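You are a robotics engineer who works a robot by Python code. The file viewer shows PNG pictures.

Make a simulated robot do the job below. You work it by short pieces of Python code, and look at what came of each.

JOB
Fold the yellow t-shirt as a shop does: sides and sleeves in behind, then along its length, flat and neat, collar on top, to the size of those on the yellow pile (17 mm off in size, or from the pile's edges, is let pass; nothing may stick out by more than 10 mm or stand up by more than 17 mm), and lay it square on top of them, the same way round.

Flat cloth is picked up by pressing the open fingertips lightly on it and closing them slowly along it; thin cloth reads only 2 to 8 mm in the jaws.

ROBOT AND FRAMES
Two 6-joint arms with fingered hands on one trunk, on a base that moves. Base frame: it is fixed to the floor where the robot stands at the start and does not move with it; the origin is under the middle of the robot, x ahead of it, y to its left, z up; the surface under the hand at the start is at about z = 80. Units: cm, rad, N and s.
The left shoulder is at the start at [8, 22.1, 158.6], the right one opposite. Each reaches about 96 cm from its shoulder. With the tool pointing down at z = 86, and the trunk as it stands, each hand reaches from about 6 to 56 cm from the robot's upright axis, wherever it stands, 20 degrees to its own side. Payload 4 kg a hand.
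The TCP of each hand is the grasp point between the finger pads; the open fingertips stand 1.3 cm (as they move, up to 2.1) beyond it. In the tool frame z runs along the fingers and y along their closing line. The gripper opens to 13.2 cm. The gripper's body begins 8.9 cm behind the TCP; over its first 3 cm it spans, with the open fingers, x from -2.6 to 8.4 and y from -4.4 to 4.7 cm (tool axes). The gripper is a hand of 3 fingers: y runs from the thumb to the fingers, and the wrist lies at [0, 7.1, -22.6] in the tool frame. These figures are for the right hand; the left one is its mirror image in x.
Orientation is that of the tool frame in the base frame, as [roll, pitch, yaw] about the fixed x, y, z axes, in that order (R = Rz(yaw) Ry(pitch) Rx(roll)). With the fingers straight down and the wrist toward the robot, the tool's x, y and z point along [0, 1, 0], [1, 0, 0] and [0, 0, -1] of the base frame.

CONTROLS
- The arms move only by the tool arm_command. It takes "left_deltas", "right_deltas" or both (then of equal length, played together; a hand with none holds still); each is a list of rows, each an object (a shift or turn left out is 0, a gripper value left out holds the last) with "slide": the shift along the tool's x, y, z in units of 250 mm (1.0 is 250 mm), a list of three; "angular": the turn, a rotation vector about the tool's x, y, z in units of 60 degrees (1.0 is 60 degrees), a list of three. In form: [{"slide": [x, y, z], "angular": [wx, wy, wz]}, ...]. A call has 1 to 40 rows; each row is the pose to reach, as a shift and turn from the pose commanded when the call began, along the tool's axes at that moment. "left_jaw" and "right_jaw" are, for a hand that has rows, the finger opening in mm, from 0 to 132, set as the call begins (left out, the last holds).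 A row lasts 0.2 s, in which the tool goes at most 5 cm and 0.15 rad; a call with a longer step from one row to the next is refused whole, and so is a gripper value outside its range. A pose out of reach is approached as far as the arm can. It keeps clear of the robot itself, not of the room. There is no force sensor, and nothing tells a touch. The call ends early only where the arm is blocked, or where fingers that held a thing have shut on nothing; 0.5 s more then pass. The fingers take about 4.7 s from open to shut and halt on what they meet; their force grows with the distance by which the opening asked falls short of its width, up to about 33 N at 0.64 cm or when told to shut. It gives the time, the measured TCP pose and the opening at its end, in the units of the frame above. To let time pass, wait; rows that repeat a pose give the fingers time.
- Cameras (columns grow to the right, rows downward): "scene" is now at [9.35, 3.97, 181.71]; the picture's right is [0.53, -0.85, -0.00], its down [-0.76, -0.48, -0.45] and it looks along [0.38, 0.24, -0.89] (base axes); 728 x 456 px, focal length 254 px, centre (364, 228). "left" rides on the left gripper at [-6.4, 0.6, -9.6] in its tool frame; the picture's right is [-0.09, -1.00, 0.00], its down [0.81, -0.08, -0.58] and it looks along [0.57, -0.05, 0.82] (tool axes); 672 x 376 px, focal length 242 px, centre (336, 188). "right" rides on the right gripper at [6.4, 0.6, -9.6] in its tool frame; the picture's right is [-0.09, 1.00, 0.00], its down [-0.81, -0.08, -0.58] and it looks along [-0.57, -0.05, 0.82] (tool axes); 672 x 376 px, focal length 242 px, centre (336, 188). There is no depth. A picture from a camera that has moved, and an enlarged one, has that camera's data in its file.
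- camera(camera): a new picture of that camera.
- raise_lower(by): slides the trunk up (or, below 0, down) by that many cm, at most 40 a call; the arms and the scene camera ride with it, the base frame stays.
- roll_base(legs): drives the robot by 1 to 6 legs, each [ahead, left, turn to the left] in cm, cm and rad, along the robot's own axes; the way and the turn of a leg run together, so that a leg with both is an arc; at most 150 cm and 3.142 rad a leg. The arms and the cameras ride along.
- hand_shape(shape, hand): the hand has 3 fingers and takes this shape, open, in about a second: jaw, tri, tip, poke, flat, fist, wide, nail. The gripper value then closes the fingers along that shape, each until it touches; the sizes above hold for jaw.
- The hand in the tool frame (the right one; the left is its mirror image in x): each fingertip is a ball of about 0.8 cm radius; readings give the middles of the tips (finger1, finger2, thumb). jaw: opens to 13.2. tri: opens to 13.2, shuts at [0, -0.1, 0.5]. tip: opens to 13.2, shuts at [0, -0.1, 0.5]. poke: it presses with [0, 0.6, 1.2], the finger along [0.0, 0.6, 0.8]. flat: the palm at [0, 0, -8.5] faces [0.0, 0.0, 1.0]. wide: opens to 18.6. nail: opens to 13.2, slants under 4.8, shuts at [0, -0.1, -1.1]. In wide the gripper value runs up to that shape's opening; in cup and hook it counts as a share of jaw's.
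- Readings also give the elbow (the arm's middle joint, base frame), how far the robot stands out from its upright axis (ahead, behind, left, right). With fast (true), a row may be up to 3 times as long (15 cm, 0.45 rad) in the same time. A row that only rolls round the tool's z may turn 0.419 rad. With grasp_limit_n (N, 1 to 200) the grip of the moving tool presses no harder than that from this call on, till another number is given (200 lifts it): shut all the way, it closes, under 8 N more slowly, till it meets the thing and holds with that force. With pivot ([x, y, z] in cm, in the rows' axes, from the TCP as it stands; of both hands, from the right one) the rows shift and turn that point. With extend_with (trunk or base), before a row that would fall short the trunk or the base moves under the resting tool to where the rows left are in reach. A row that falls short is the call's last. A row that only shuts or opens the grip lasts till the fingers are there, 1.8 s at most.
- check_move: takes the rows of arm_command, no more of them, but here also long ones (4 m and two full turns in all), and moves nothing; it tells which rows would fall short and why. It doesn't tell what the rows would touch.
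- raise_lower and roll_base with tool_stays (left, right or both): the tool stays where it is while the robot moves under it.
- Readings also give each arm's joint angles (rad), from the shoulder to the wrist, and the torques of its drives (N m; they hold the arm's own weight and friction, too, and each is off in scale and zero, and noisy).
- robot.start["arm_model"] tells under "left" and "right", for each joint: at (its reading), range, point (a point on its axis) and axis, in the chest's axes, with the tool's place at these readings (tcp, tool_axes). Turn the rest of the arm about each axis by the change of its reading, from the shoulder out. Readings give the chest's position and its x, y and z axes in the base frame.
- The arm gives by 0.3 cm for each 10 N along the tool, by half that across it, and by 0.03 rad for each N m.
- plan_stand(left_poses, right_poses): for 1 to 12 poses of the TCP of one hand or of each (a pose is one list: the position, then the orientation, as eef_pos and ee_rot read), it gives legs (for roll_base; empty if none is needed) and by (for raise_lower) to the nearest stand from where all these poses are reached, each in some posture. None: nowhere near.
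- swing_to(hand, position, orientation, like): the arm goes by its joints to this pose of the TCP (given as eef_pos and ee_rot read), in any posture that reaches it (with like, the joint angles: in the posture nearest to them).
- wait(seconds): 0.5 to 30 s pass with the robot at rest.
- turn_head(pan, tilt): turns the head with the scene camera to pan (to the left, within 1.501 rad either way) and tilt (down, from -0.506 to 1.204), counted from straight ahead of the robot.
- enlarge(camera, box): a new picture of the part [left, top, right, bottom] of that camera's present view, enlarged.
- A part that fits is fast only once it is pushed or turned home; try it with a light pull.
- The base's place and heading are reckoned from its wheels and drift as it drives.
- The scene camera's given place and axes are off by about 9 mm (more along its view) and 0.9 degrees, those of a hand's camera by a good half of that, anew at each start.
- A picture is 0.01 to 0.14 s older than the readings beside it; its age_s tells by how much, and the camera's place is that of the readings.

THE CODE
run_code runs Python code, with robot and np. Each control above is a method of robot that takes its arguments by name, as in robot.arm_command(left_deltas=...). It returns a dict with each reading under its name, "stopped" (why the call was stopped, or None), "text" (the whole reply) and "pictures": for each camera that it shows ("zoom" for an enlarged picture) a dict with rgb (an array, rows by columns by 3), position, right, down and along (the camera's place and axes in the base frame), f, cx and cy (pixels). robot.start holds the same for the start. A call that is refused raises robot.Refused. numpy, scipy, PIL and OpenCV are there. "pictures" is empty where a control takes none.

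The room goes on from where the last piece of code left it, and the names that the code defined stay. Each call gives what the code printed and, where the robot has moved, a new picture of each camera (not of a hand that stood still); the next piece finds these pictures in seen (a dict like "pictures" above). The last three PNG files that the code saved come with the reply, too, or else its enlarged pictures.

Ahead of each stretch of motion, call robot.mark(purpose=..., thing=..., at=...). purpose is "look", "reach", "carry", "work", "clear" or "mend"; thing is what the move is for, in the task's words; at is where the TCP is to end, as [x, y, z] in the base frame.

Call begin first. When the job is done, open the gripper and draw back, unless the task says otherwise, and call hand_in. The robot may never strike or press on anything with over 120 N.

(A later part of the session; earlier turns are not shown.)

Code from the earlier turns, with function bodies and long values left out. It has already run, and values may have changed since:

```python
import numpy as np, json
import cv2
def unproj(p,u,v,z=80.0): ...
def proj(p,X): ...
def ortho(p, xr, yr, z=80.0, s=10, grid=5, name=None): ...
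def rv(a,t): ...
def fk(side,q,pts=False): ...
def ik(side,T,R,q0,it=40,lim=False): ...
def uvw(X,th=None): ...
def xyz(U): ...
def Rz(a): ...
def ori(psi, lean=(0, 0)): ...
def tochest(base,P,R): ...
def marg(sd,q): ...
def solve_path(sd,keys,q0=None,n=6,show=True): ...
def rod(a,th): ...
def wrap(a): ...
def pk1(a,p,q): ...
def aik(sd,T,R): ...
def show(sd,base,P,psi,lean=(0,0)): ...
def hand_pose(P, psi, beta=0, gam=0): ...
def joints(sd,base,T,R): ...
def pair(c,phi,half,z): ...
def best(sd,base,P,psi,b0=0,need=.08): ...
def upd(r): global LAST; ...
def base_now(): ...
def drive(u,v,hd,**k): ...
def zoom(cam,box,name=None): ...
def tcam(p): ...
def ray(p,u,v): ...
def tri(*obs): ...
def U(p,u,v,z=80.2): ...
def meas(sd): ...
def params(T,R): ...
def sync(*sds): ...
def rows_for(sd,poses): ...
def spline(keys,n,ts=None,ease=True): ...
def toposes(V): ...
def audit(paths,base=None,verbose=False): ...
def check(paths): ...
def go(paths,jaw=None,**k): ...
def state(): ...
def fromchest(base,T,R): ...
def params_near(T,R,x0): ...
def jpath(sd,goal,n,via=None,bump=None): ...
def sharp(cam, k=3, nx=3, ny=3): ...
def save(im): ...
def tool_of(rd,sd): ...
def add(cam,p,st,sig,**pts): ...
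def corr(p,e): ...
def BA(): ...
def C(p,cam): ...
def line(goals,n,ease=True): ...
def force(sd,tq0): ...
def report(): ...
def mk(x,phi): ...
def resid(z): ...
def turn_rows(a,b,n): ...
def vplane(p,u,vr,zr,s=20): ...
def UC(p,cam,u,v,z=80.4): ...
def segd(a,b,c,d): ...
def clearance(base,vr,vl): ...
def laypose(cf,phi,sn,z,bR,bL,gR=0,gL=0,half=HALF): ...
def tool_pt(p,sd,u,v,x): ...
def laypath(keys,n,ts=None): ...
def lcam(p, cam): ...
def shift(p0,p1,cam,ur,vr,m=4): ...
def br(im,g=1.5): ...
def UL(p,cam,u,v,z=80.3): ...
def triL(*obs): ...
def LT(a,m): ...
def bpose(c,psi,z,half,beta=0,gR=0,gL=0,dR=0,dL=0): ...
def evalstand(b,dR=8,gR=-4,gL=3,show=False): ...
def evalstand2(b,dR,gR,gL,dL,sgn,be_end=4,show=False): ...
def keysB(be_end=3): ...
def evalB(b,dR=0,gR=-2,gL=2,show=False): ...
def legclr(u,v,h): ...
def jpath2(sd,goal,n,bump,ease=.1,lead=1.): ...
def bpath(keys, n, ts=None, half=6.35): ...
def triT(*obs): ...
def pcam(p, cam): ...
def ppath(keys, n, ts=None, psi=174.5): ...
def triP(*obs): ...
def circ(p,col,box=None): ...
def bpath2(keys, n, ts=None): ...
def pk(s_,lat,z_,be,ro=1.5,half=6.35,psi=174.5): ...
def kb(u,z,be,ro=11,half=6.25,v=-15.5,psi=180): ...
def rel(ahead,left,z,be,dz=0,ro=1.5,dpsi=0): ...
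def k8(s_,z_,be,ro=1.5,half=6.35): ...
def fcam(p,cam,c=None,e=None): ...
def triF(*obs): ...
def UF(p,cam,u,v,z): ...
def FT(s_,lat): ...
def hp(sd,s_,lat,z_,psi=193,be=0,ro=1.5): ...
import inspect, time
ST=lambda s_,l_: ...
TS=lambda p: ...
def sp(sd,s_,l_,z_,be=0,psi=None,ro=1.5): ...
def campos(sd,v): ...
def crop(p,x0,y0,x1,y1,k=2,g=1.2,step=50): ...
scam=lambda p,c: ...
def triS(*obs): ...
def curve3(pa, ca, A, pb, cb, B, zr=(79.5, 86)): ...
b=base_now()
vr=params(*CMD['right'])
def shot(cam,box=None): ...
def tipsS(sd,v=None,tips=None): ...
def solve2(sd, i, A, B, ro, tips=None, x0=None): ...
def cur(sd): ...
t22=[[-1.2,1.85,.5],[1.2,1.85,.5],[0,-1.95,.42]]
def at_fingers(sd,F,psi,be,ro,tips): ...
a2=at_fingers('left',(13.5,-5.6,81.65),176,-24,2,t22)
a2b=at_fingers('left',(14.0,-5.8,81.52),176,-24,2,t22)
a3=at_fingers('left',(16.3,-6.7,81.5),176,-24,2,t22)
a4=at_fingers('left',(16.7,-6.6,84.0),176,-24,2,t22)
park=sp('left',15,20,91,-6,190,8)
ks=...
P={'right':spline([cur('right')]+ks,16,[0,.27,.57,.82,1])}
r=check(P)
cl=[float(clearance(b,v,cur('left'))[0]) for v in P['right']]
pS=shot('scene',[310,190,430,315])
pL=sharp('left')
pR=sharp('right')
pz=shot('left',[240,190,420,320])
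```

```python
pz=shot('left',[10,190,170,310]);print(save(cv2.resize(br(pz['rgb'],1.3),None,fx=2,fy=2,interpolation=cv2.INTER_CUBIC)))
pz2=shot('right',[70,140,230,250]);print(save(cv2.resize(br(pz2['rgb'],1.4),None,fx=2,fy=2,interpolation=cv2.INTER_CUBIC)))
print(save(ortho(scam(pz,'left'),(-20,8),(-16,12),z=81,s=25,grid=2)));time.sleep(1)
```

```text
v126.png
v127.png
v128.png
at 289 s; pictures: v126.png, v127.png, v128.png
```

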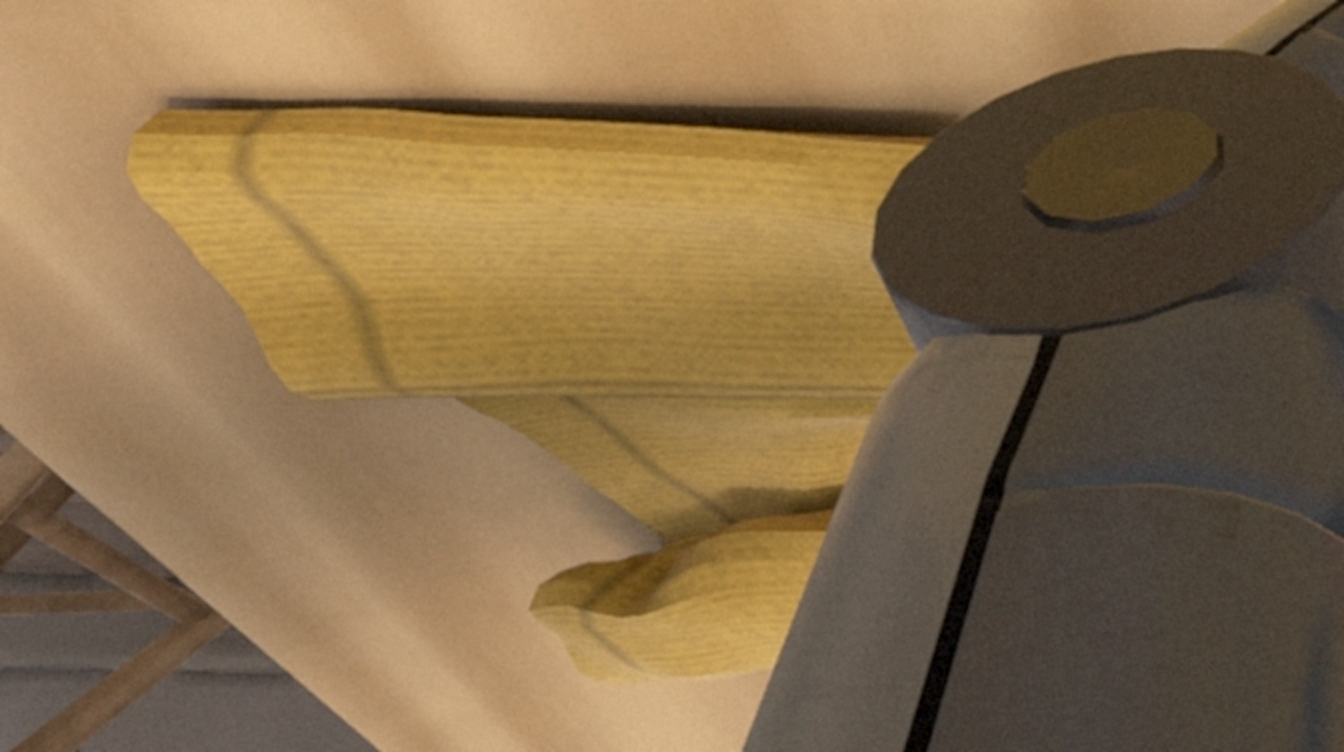

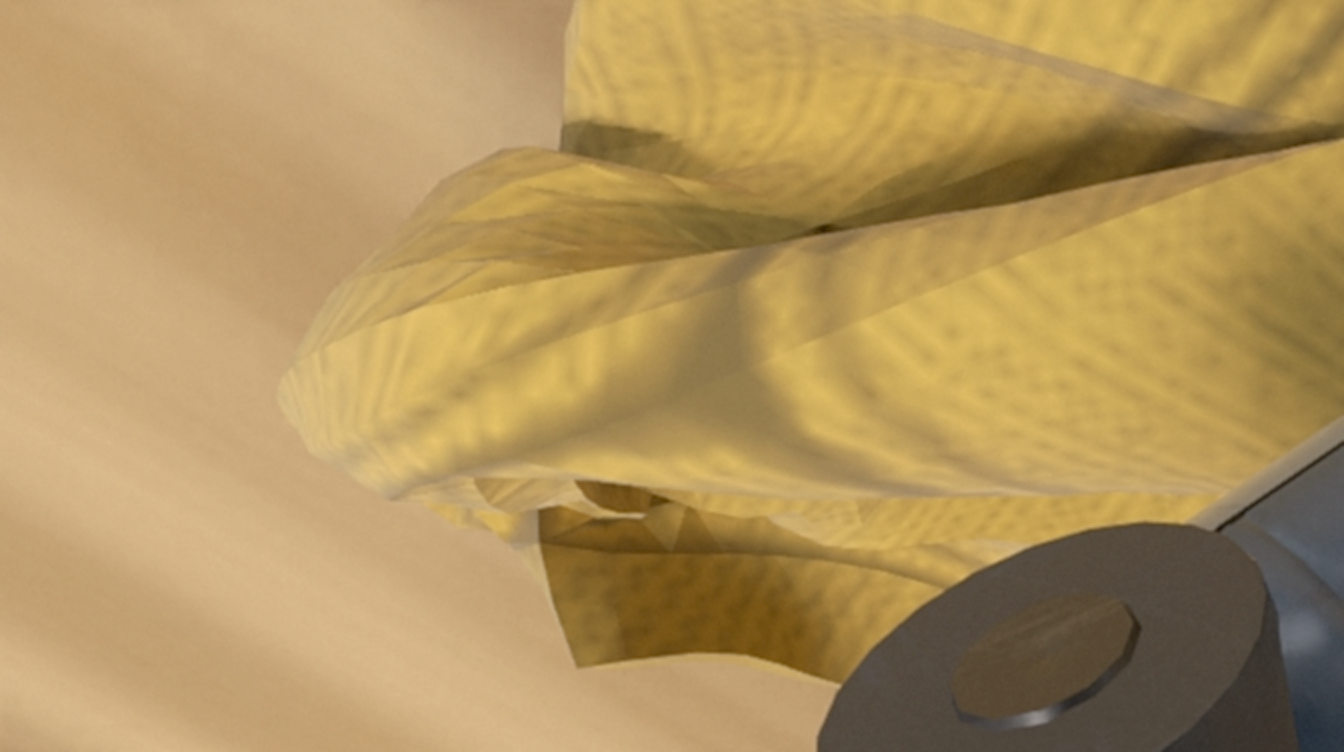

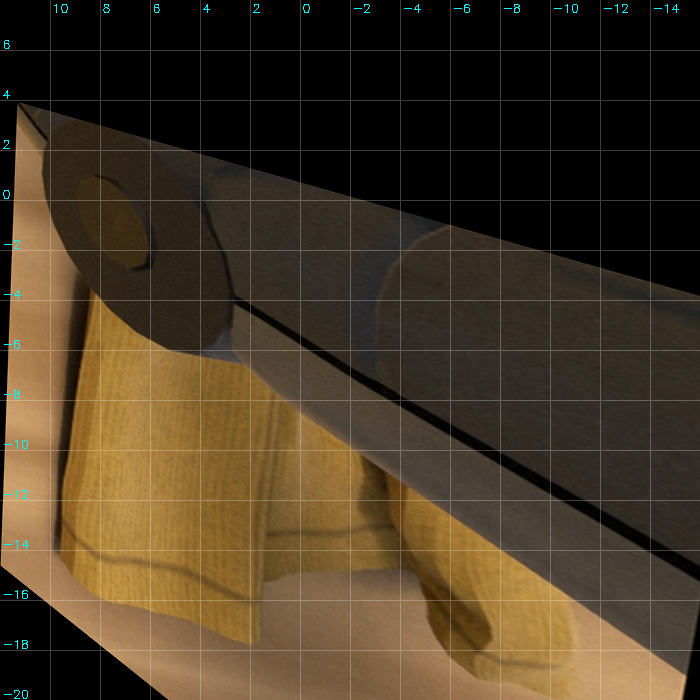

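```python
ks=[sp('right',14.2,-3.5,87.6,0,156,-2),sp('right',15,-10.5,89.3,0,172,3),sp('right',15.2,-16.3,87.8,0,180,6)]
P={'right':spline([cur('right')]+ks,14,[0,.3,.66,1])};audit(P);r=check(P);assert 'every row' in r['text']
robot.mark(purpose='mend',thing='yellow t-shirt',at=[float(x) for x in xyz(ks[-1][:3])])
go(P)
pS=shot('scene',[310,190,430,315]);pL=shot('left',[220,190,420,376]);pz=shot('scene',[322,192,412,262])
print(save(np.hstack([ortho(scam(pS,'scene'),(-20,28),(-16,16),z=81,s=20,grid=2),cv2.resize(br(pL['rgb'],1.3),(1716,960))[:,300:1400]])))
print(save(br(cv2.resize(pz['rgb'],None,fx=2,fy=2,interpolation=cv2.INTER_CUBIC),1.4)));time.sleep(1)
```

```text
right n 14 step 2.39 cm 0.100 rad min marg 0.05 at 13 over 0.0 dq 0.15 end [-0.08  0.51  1.25 -0.02 -1.06 -2.95]
every row is in reach
right fingertips at the last pose, as now bent (base frame): [[80.6, 10.9, 87.7], [80.1, 13.2, 87.9], [81.5, 12.3, 87.9]]
v129.png
v130.png
at 293 s; pictures: scene, right, v129.png, v130.png
```

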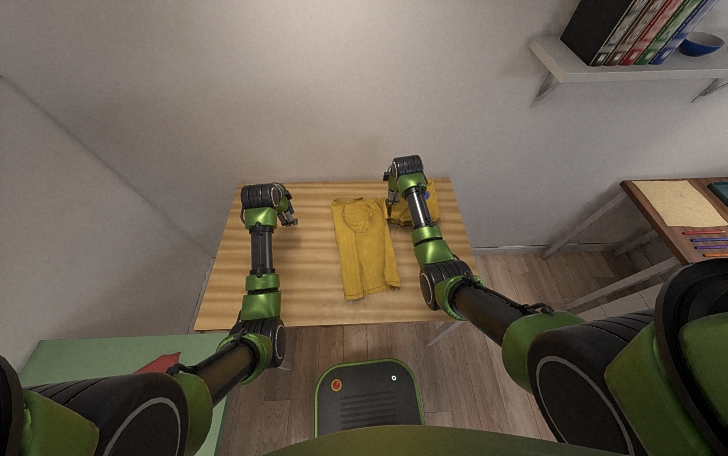

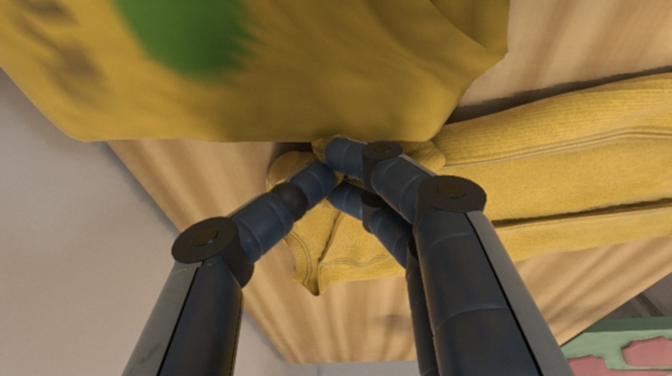

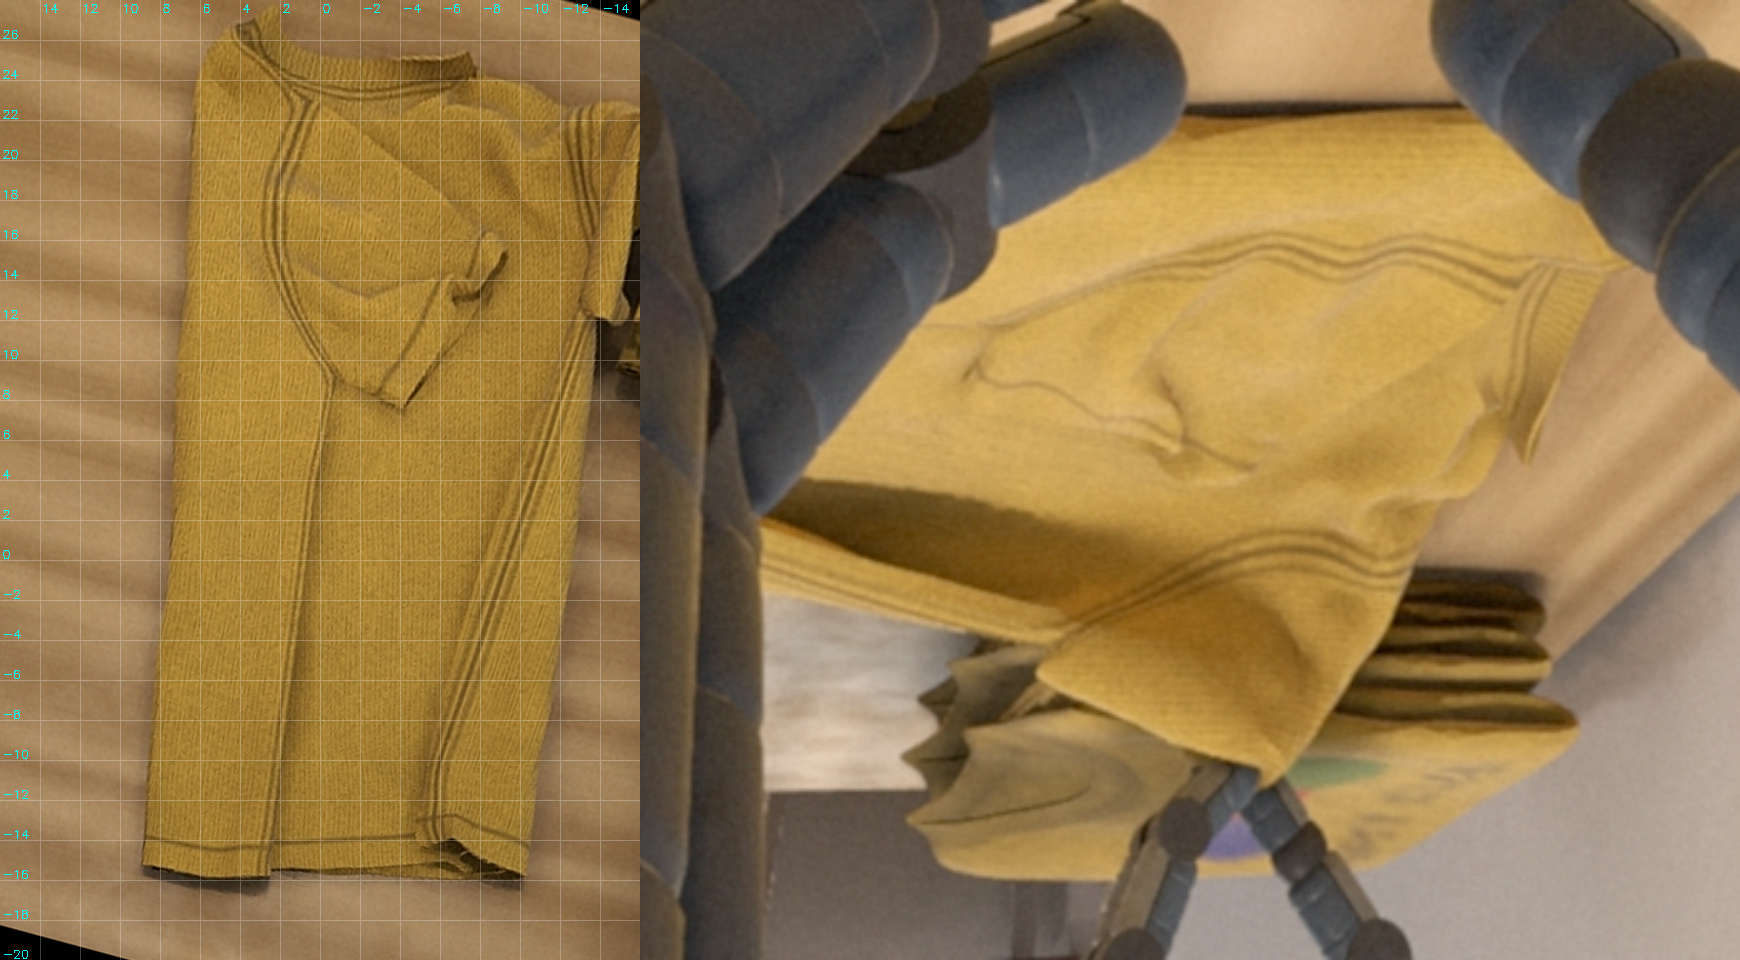

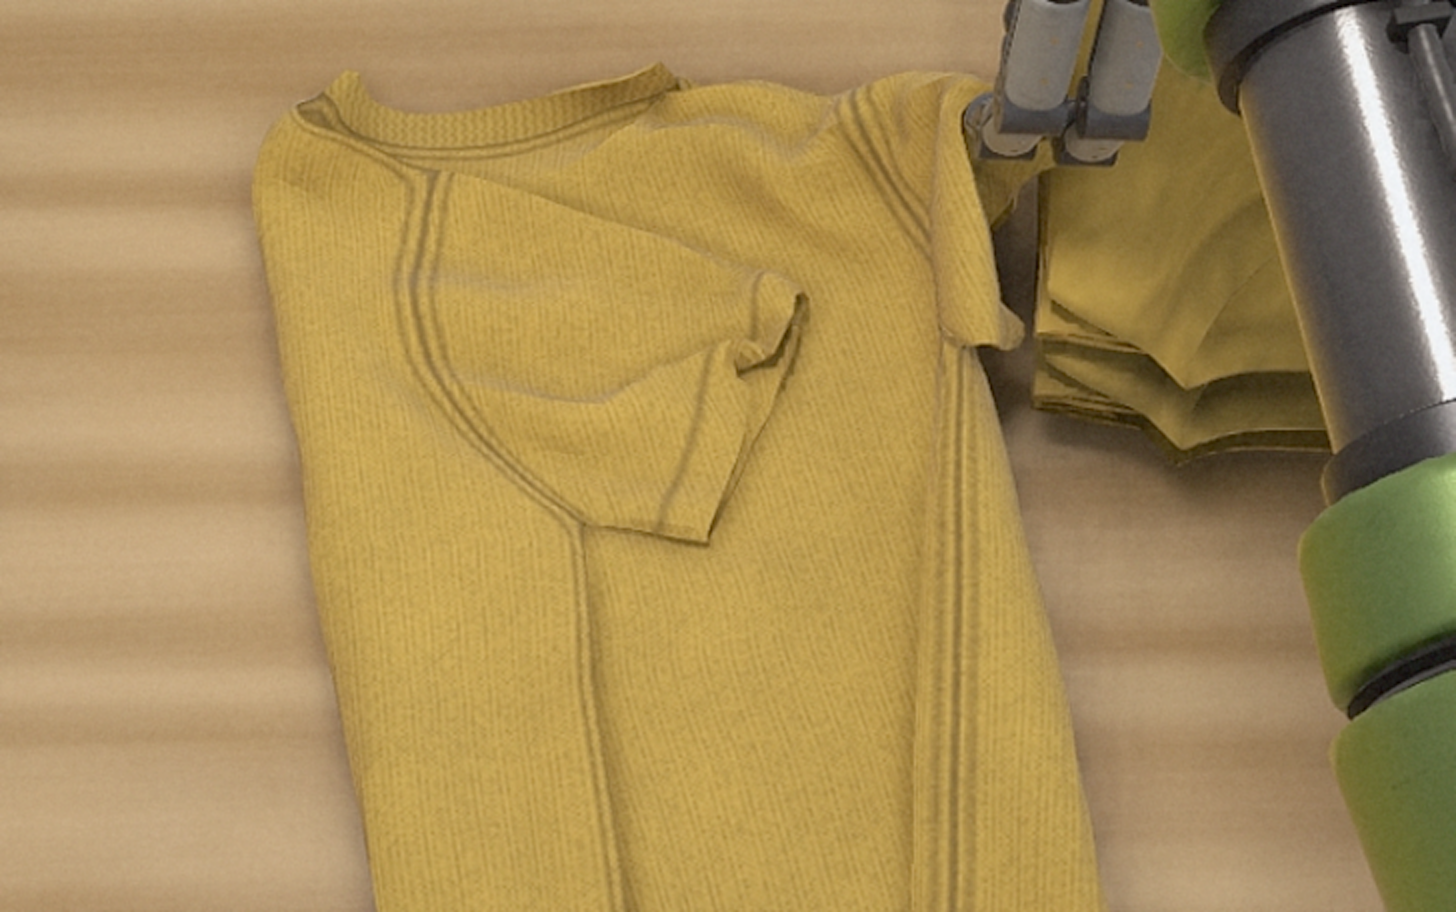

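```python
ks=[sp('right',15.4,-11.5,87.3,0,183,3),sp('right',15.3,-6.5,85.8,0,188,0),sp('right',15.0,-2.2,84.0,0,193,-3)]
P={'right':spline([cur('right')]+ks,13,[0,.32,.66,1])};audit(P);r=check(P);assert 'every row' in r['text']
cl=[float(clearance(b,v,cur('left'))[0]) for v in P['right']];assert min(cl)>12
robot.mark(purpose='mend',thing='yellow t-shirt',at=[float(x) for x in xyz(ks[-1][:3])])
go(P)
pS=shot('scene',[310,190,430,315]);pL=shot('left',[220,190,420,376]);pR=sharp('right')
print(save(np.hstack([ortho(scam(pS,'scene'),(-20,28),(-16,16),z=81,s=20,grid=2),ortho(scam(pR,'right'),(-20,28),(-16,16),z=81,s=20,grid=2)])))
print(save(np.vstack([br(pR['rgb'],1.3)[0:900,300:1700],cv2.resize(br(pL['rgb'],1.3),(1400,783))])));time.sleep(1)
```

```text
right n 13 step 1.93 cm 0.038 rad min marg 0.05 at 0 over 0.0 dq 0.04 end [-0.36  0.54  1.09 -0.21 -0.96 -2.89]
every row is in reach
right fingertips at the last pose, as now bent (base frame): [[74.2, 23.3, 84.0], [73.2, 25.4, 83.9], [74.7, 24.9, 84.1]]
v131.png
v132.png
at 296 s; pictures: scene, right, v131.png, v132.png
```

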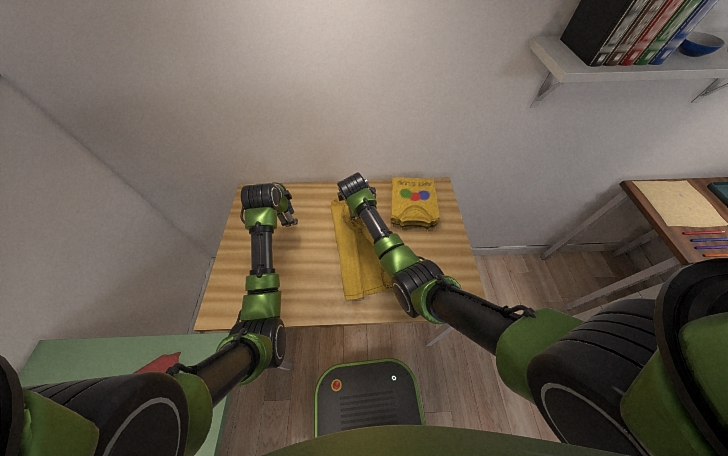

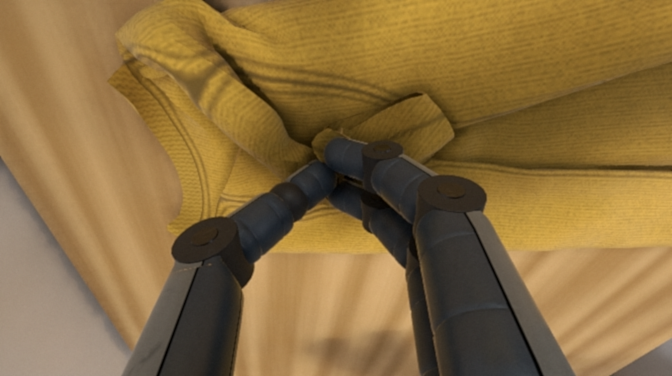

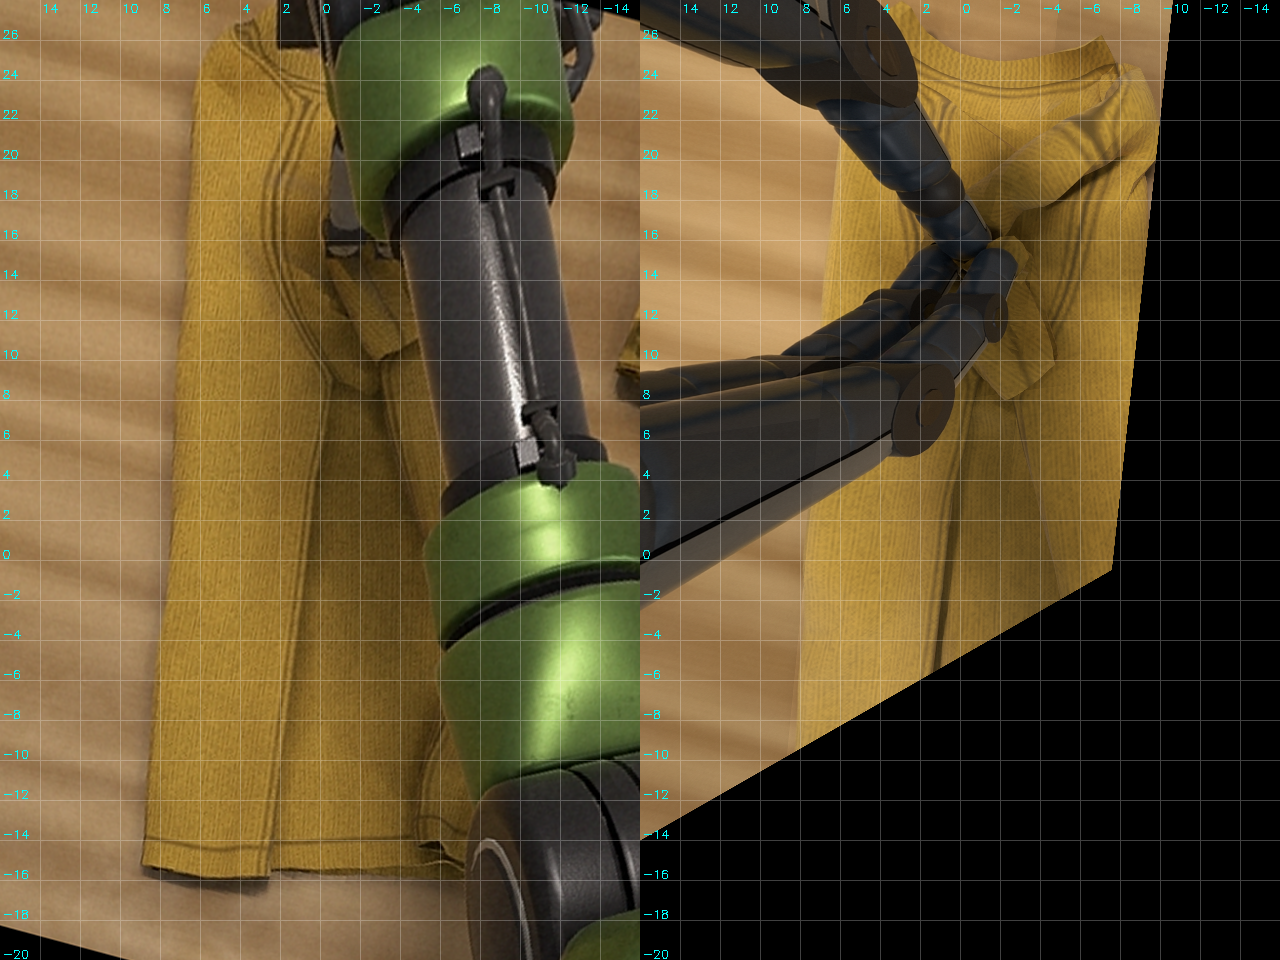

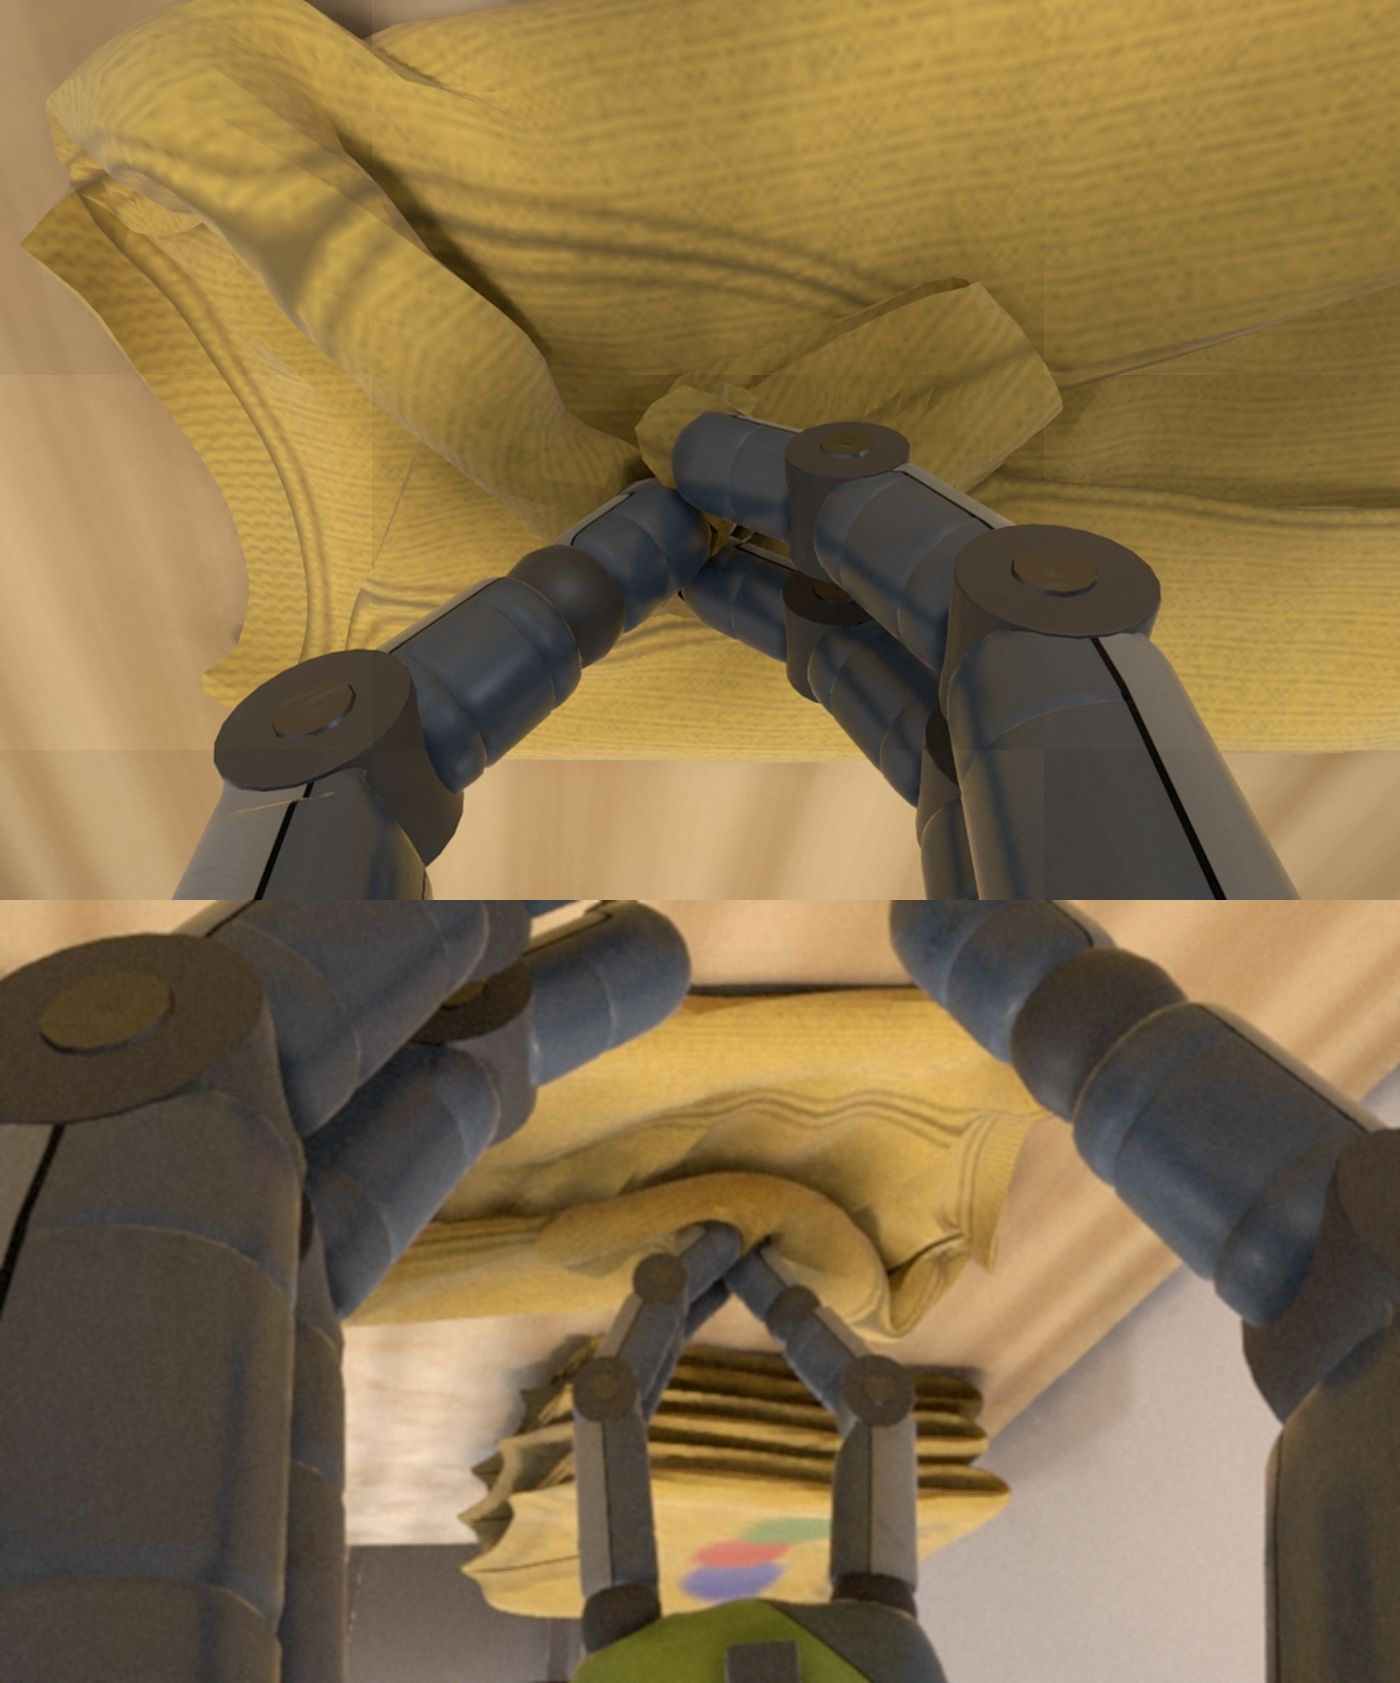

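```python
ks=[sp('right',15.1,-2.1,83.7,0,193,-3),sp('right',15.2,-2.4,84.1,0,193,-3),sp('right',15.2,-5.5,87.5,0,190,-1),sp('right',11,-12,92,0,180,0),sp('right',2,-17,93,0,165,0)]
P={'right':spline([cur('right')]+ks,17,[0,.15,.3,.5,.75,1],ease=False)};audit(P);r=check(P);assert 'every row' in r['text']
robot.mark(purpose='mend',thing='yellow t-shirt',at=[float(x) for x in xyz(ks[-1][:3])])
go(P,jaw=34)
pS=shot('scene',[310,190,430,315]);pL=shot('left',[220,190,420,376]);pz=shot('scene',[322,192,412,262]);pR=sharp('right')
print(save(np.hstack([ortho(scam(pS,'scene'),(-20,28),(-16,16),z=81,s=20,grid=2),cv2.resize(br(pL['rgb'],1.3),(1716,960))[:,300:1400]])))
print(save(br(cv2.resize(pz['rgb'],None,fx=2,fy=2,interpolation=cv2.INTER_CUBIC),1.4)));print(save(br(pR['rgb'],1.3)));time.sleep(1)
```

```text
right n 17 step 2.80 cm 0.070 rad min marg 0.07 at 8 over 0.0 dq 0.08 end [-0.13  0.22  1.85 -0.3  -1.43 -2.73]
every row is in reach
right fingertips at the last pose, as now bent (base frame): [[68.9, 4.2, 92.9], [69.0, 6.6, 92.9], [70.1, 5.4, 93.1]]
v133.png
v134.png
v135.png
at 300 s; pictures: scene, right, v133.png, v134.png
```

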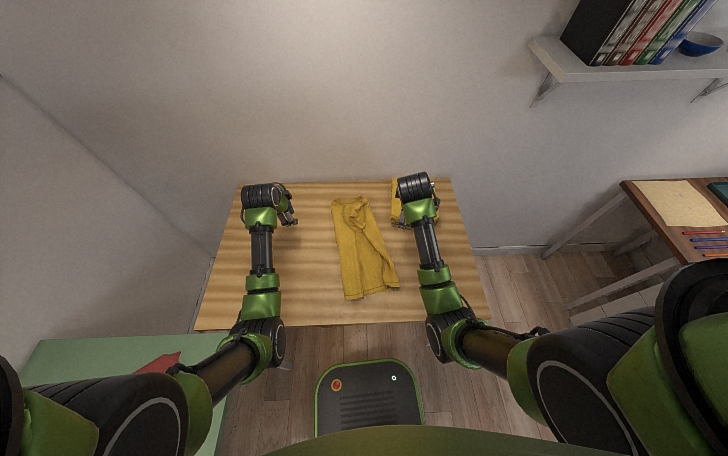

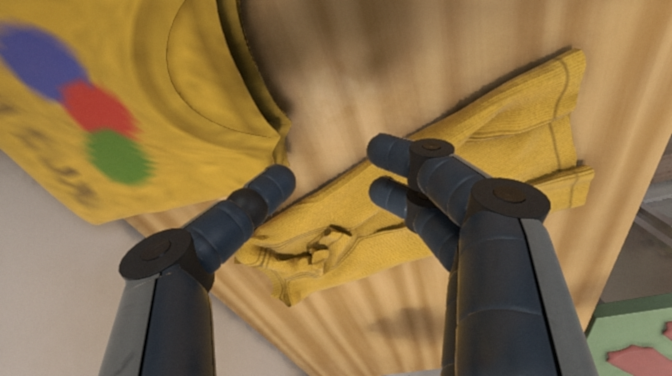

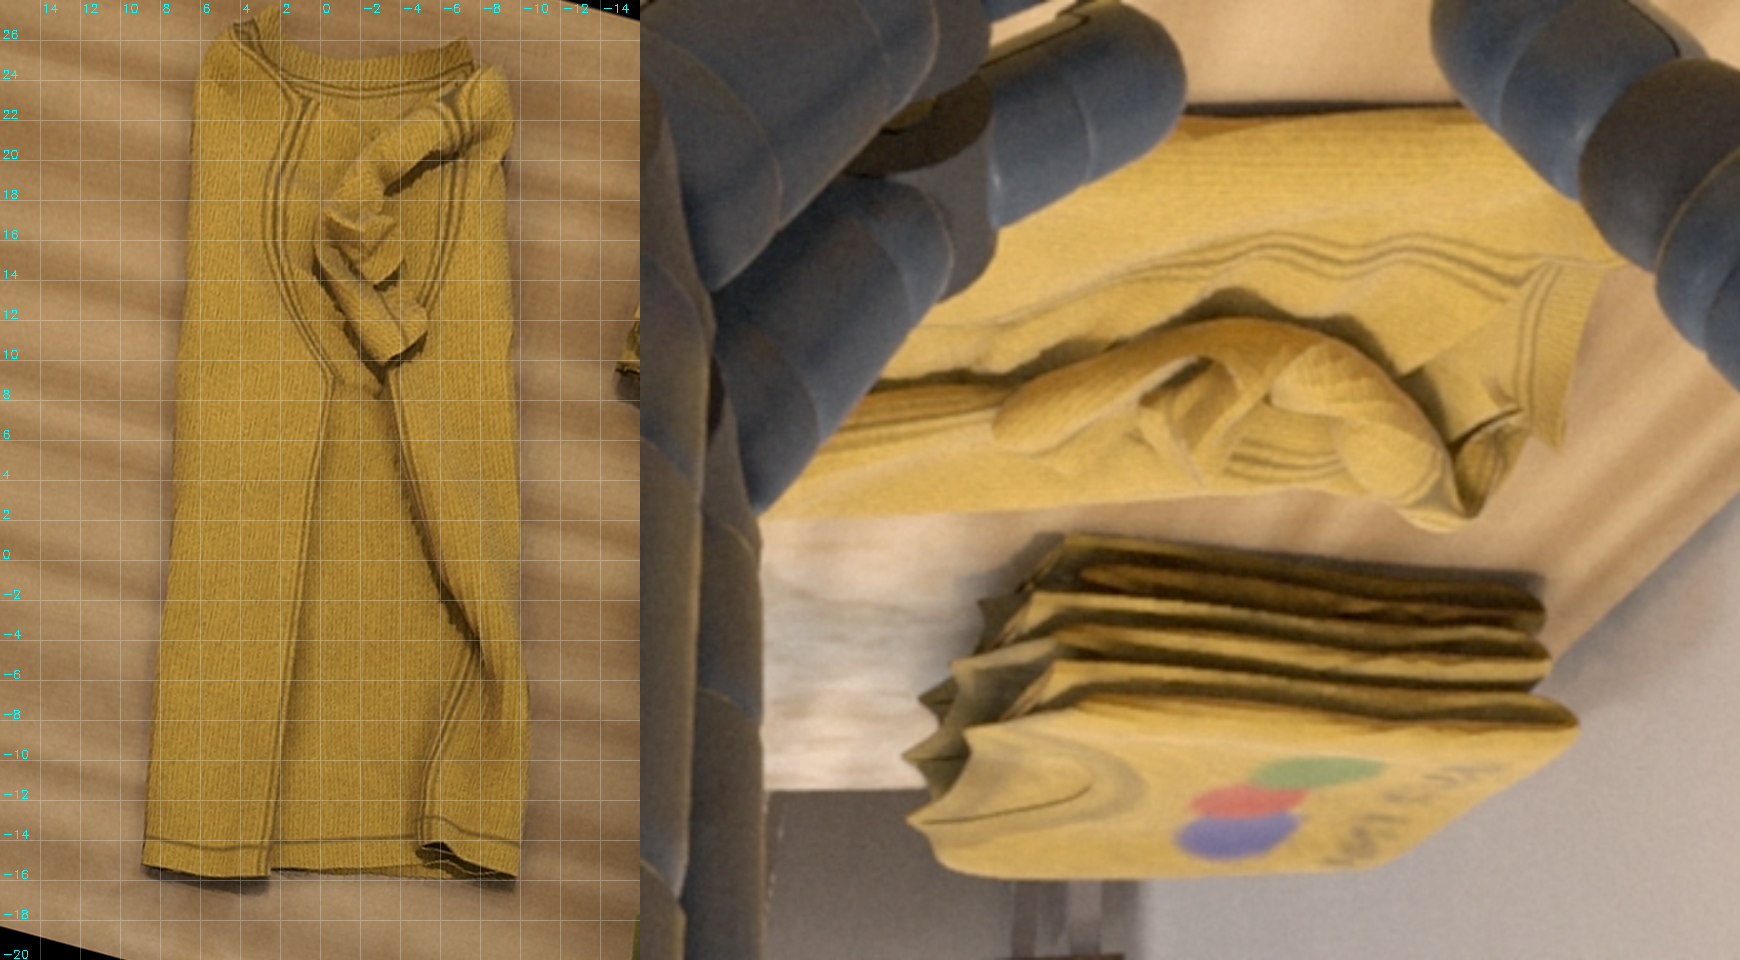

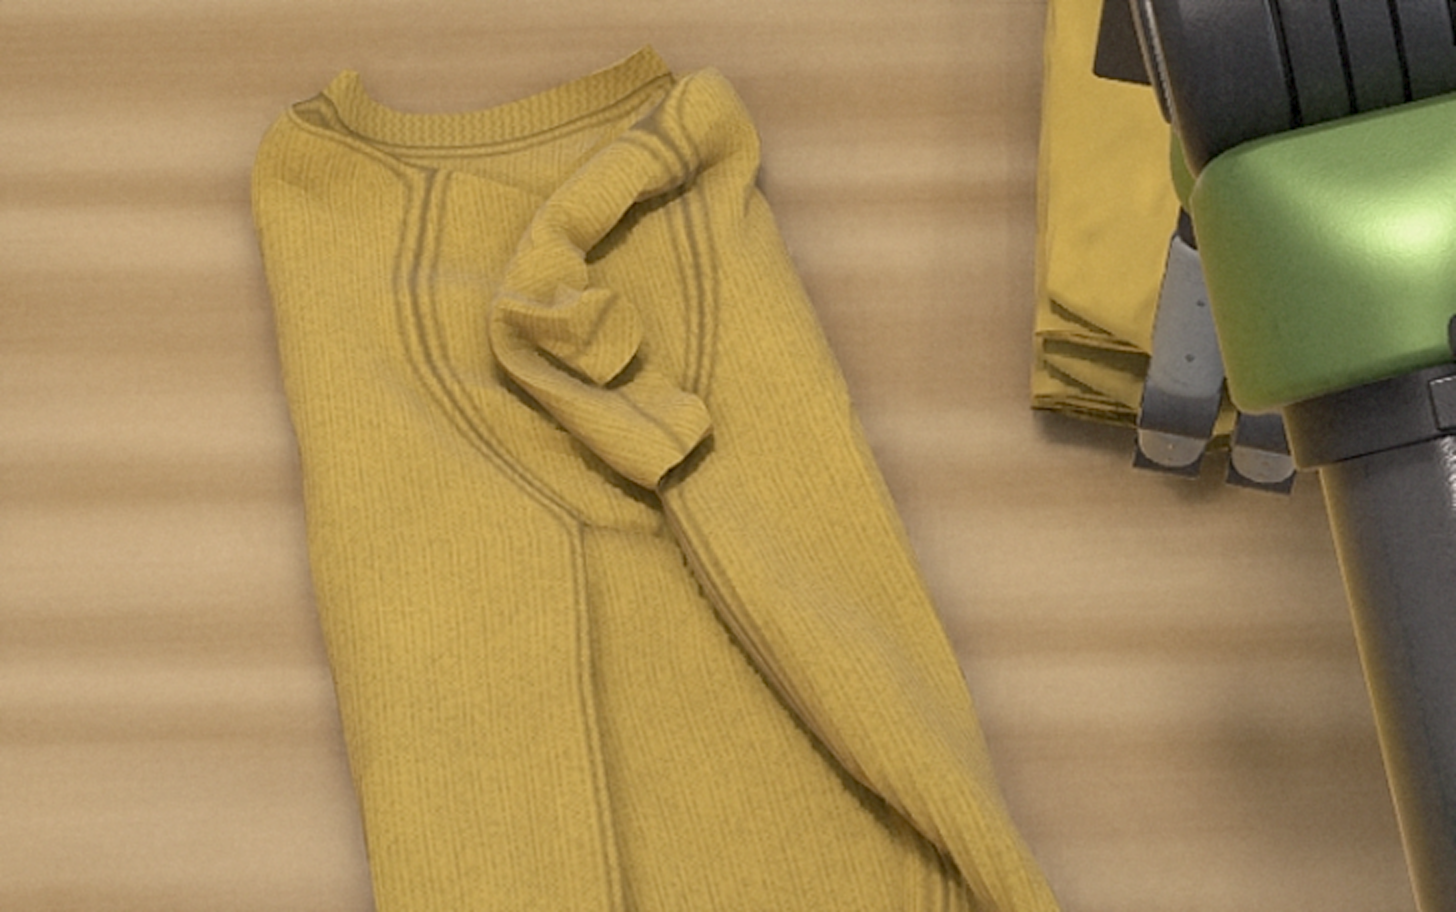

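```python
for pt in [(15.3,-6),(16,0)]:
  for psi in (92,103,115):
    o=[]
    for be in (-8,0,8):
        for ro in (-8,0,8):
            v=sp('right',*pt,81.8,be,psi,ro);q,ov=joints('right',b,*hand_pose(v[:3],*v[3:]))[:2];o.append('%d/%d:%.2f,%.1f'%(be,ro,np.min(marg('right',q)),ov))
    print(pt,psi,' '.join(o))
print(save(crop(pR,640,560,1200,960,k=2.5,g=1.3)));print(scam(pR,'right')['position'],scam(pL,'left')['position']);time.sleep(1)
```

```text
(15.3, -6) 92 -8/-8:0.18,6.8 -8/0:0.18,4.1 -8/8:0.18,1.7 0/-8:0.18,5.2 0/0:0.18,2.4 0/8:0.38,0.0 8/-8:0.18,3.8 8/0:0.18,1.0 8/8:0.47,0.0
(15.3, -6) 103 -8/-8:0.18,5.4 -8/0:0.18,2.5 -8/8:0.39,0.0 0/-8:0.18,4.2 0/0:0.18,1.3 0/8:0.53,0.0 8/-8:0.18,3.3 8/0:0.18,0.4 8/8:0.54,0.0
(15.3, -6) 115 -8/-8:0.18,3.6 -8/0:0.18,0.7 -8/8:0.60,0.0 0/-8:0.18,2.9 0/0:0.36,0.0 0/8:0.62,0.0 8/-8:0.18,2.6 8/0:0.44,0.0 8/8:0.63,0.0
(16, 0) 92 -8/-8:0.18,8.8 -8/0:0.18,6.3 -8/8:0.18,3.9 0/-8:0.18,7.0 0/0:0.18,4.3 0/8:0.18,1.9 8/-8:0.18,5.4 8/0:0.18,2.7 8/8:0.26,0.2
(16, 0) 103 -8/-8:0.18,7.5 -8/0:0.18,4.7 -8/8:0.18,2.1 0/-8:0.18,6.1 0/0:0.18,3.2 0/8:0.18,0.6 8/-8:0.18,5.0 8/0:0.18,2.1 8/8:0.49,0.0
(16, 0) 115 -8/-8:0.18,5.7 -8/0:0.18,2.8 -8/8:0.31,0.1 0/-8:0.18,4.9 0/0:0.18,1.9 0/8:0.53,0.0 8/-8:0.18,4.3 8/0:0.18,1.4 8/8:0.61,0.0
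v136.png
[ -1.74 -22.07 103.17] [13.76 28.51 99.52]
at 300 s; pictures: v136.png
```

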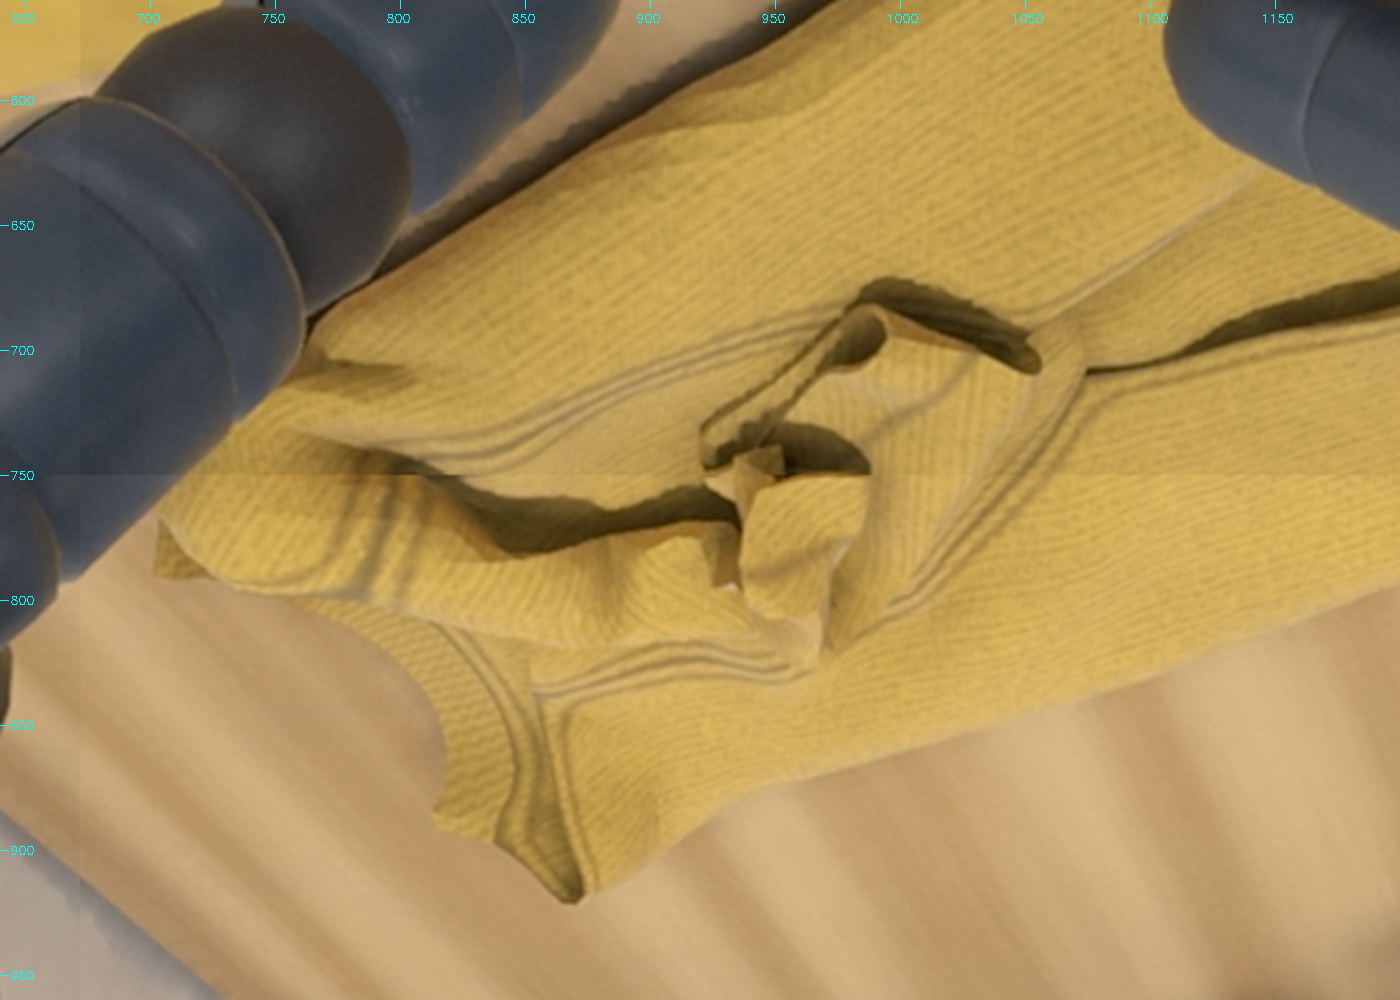

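```python
t36=[[-1.2,2.55,.5],[1.2,2.55,.5],[0,-2.65,.42]]
x0=sp('left',15,-6,83,0,195,20)
def comb(A,B,tips=t36,ro=20):
    v=solve2('left',0,A,B,ro,tips,x0);v[3]=v[3]%360-360;return v
c0=comb((12.6,-6.0,85.0),(17.7,-6.0,85.0));c1=comb((12.6,-6.0,82.05),(17.7,-6.0,82.05))
print(c0,tipsS('left',c0,t36))
vr=cur('right')
P={'left':spline([cur('left'),sp('left',15,4,90,0,200,16),c0],13,[0,.55,1])};audit(P);r=check(P)
cl=[float(clearance(b,vr,v)[0]) for v in P['left']];print(cl);assert 'every row' in r['text'] and min(cl)>12
robot.mark(purpose='mend',thing='yellow t-shirt',at=[float(x) for x in xyz(c0[:3])])
go(P,jaw=36);print(tipsS('left'))
pL=sharp('left');pR=sharp('right');print(save(np.vstack([br(pL['rgb'],1.3)[0:900,300:1700],cv2.resize(br(pR['rgb'],1.3)[560:960,560:1260],None,fx=2,fy=2,interpolation=cv2.INTER_CUBIC)])));time.sleep(1)
```

```text
[  79.28    1.42   85.12 -154.8     5.34   20.  ] [[12.6  -6.   85.  ]
 [13.14 -8.19 85.82]
 [17.94 -6.   85.  ]]
left n 13 step 3.28 cm 0.049 rad min marg 0.04 at 0 over 0.0 dq 0.10 end [-0.4   0.6   1.   -0.26 -0.96 -2.15]
every row is in reach
left fingertips at the last pose, as now bent (base frame): [[74.3, 20.4, 84.9], [75.8, 18.7, 85.7], [78.0, 22.1, 85.1]]
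[37.9, 36.8, 35.3, 33.2, 30.8, 28.2, 25.7, 23.5, 21.7, 20.4, 19.4, 18.8, 18.3]
[[12.62 -6.08 84.92]
 [13.16 -8.15 85.8 ]
 [18.1  -5.95 84.91]]
v137.png
at 304 s; pictures: scene, left, v137.png
```

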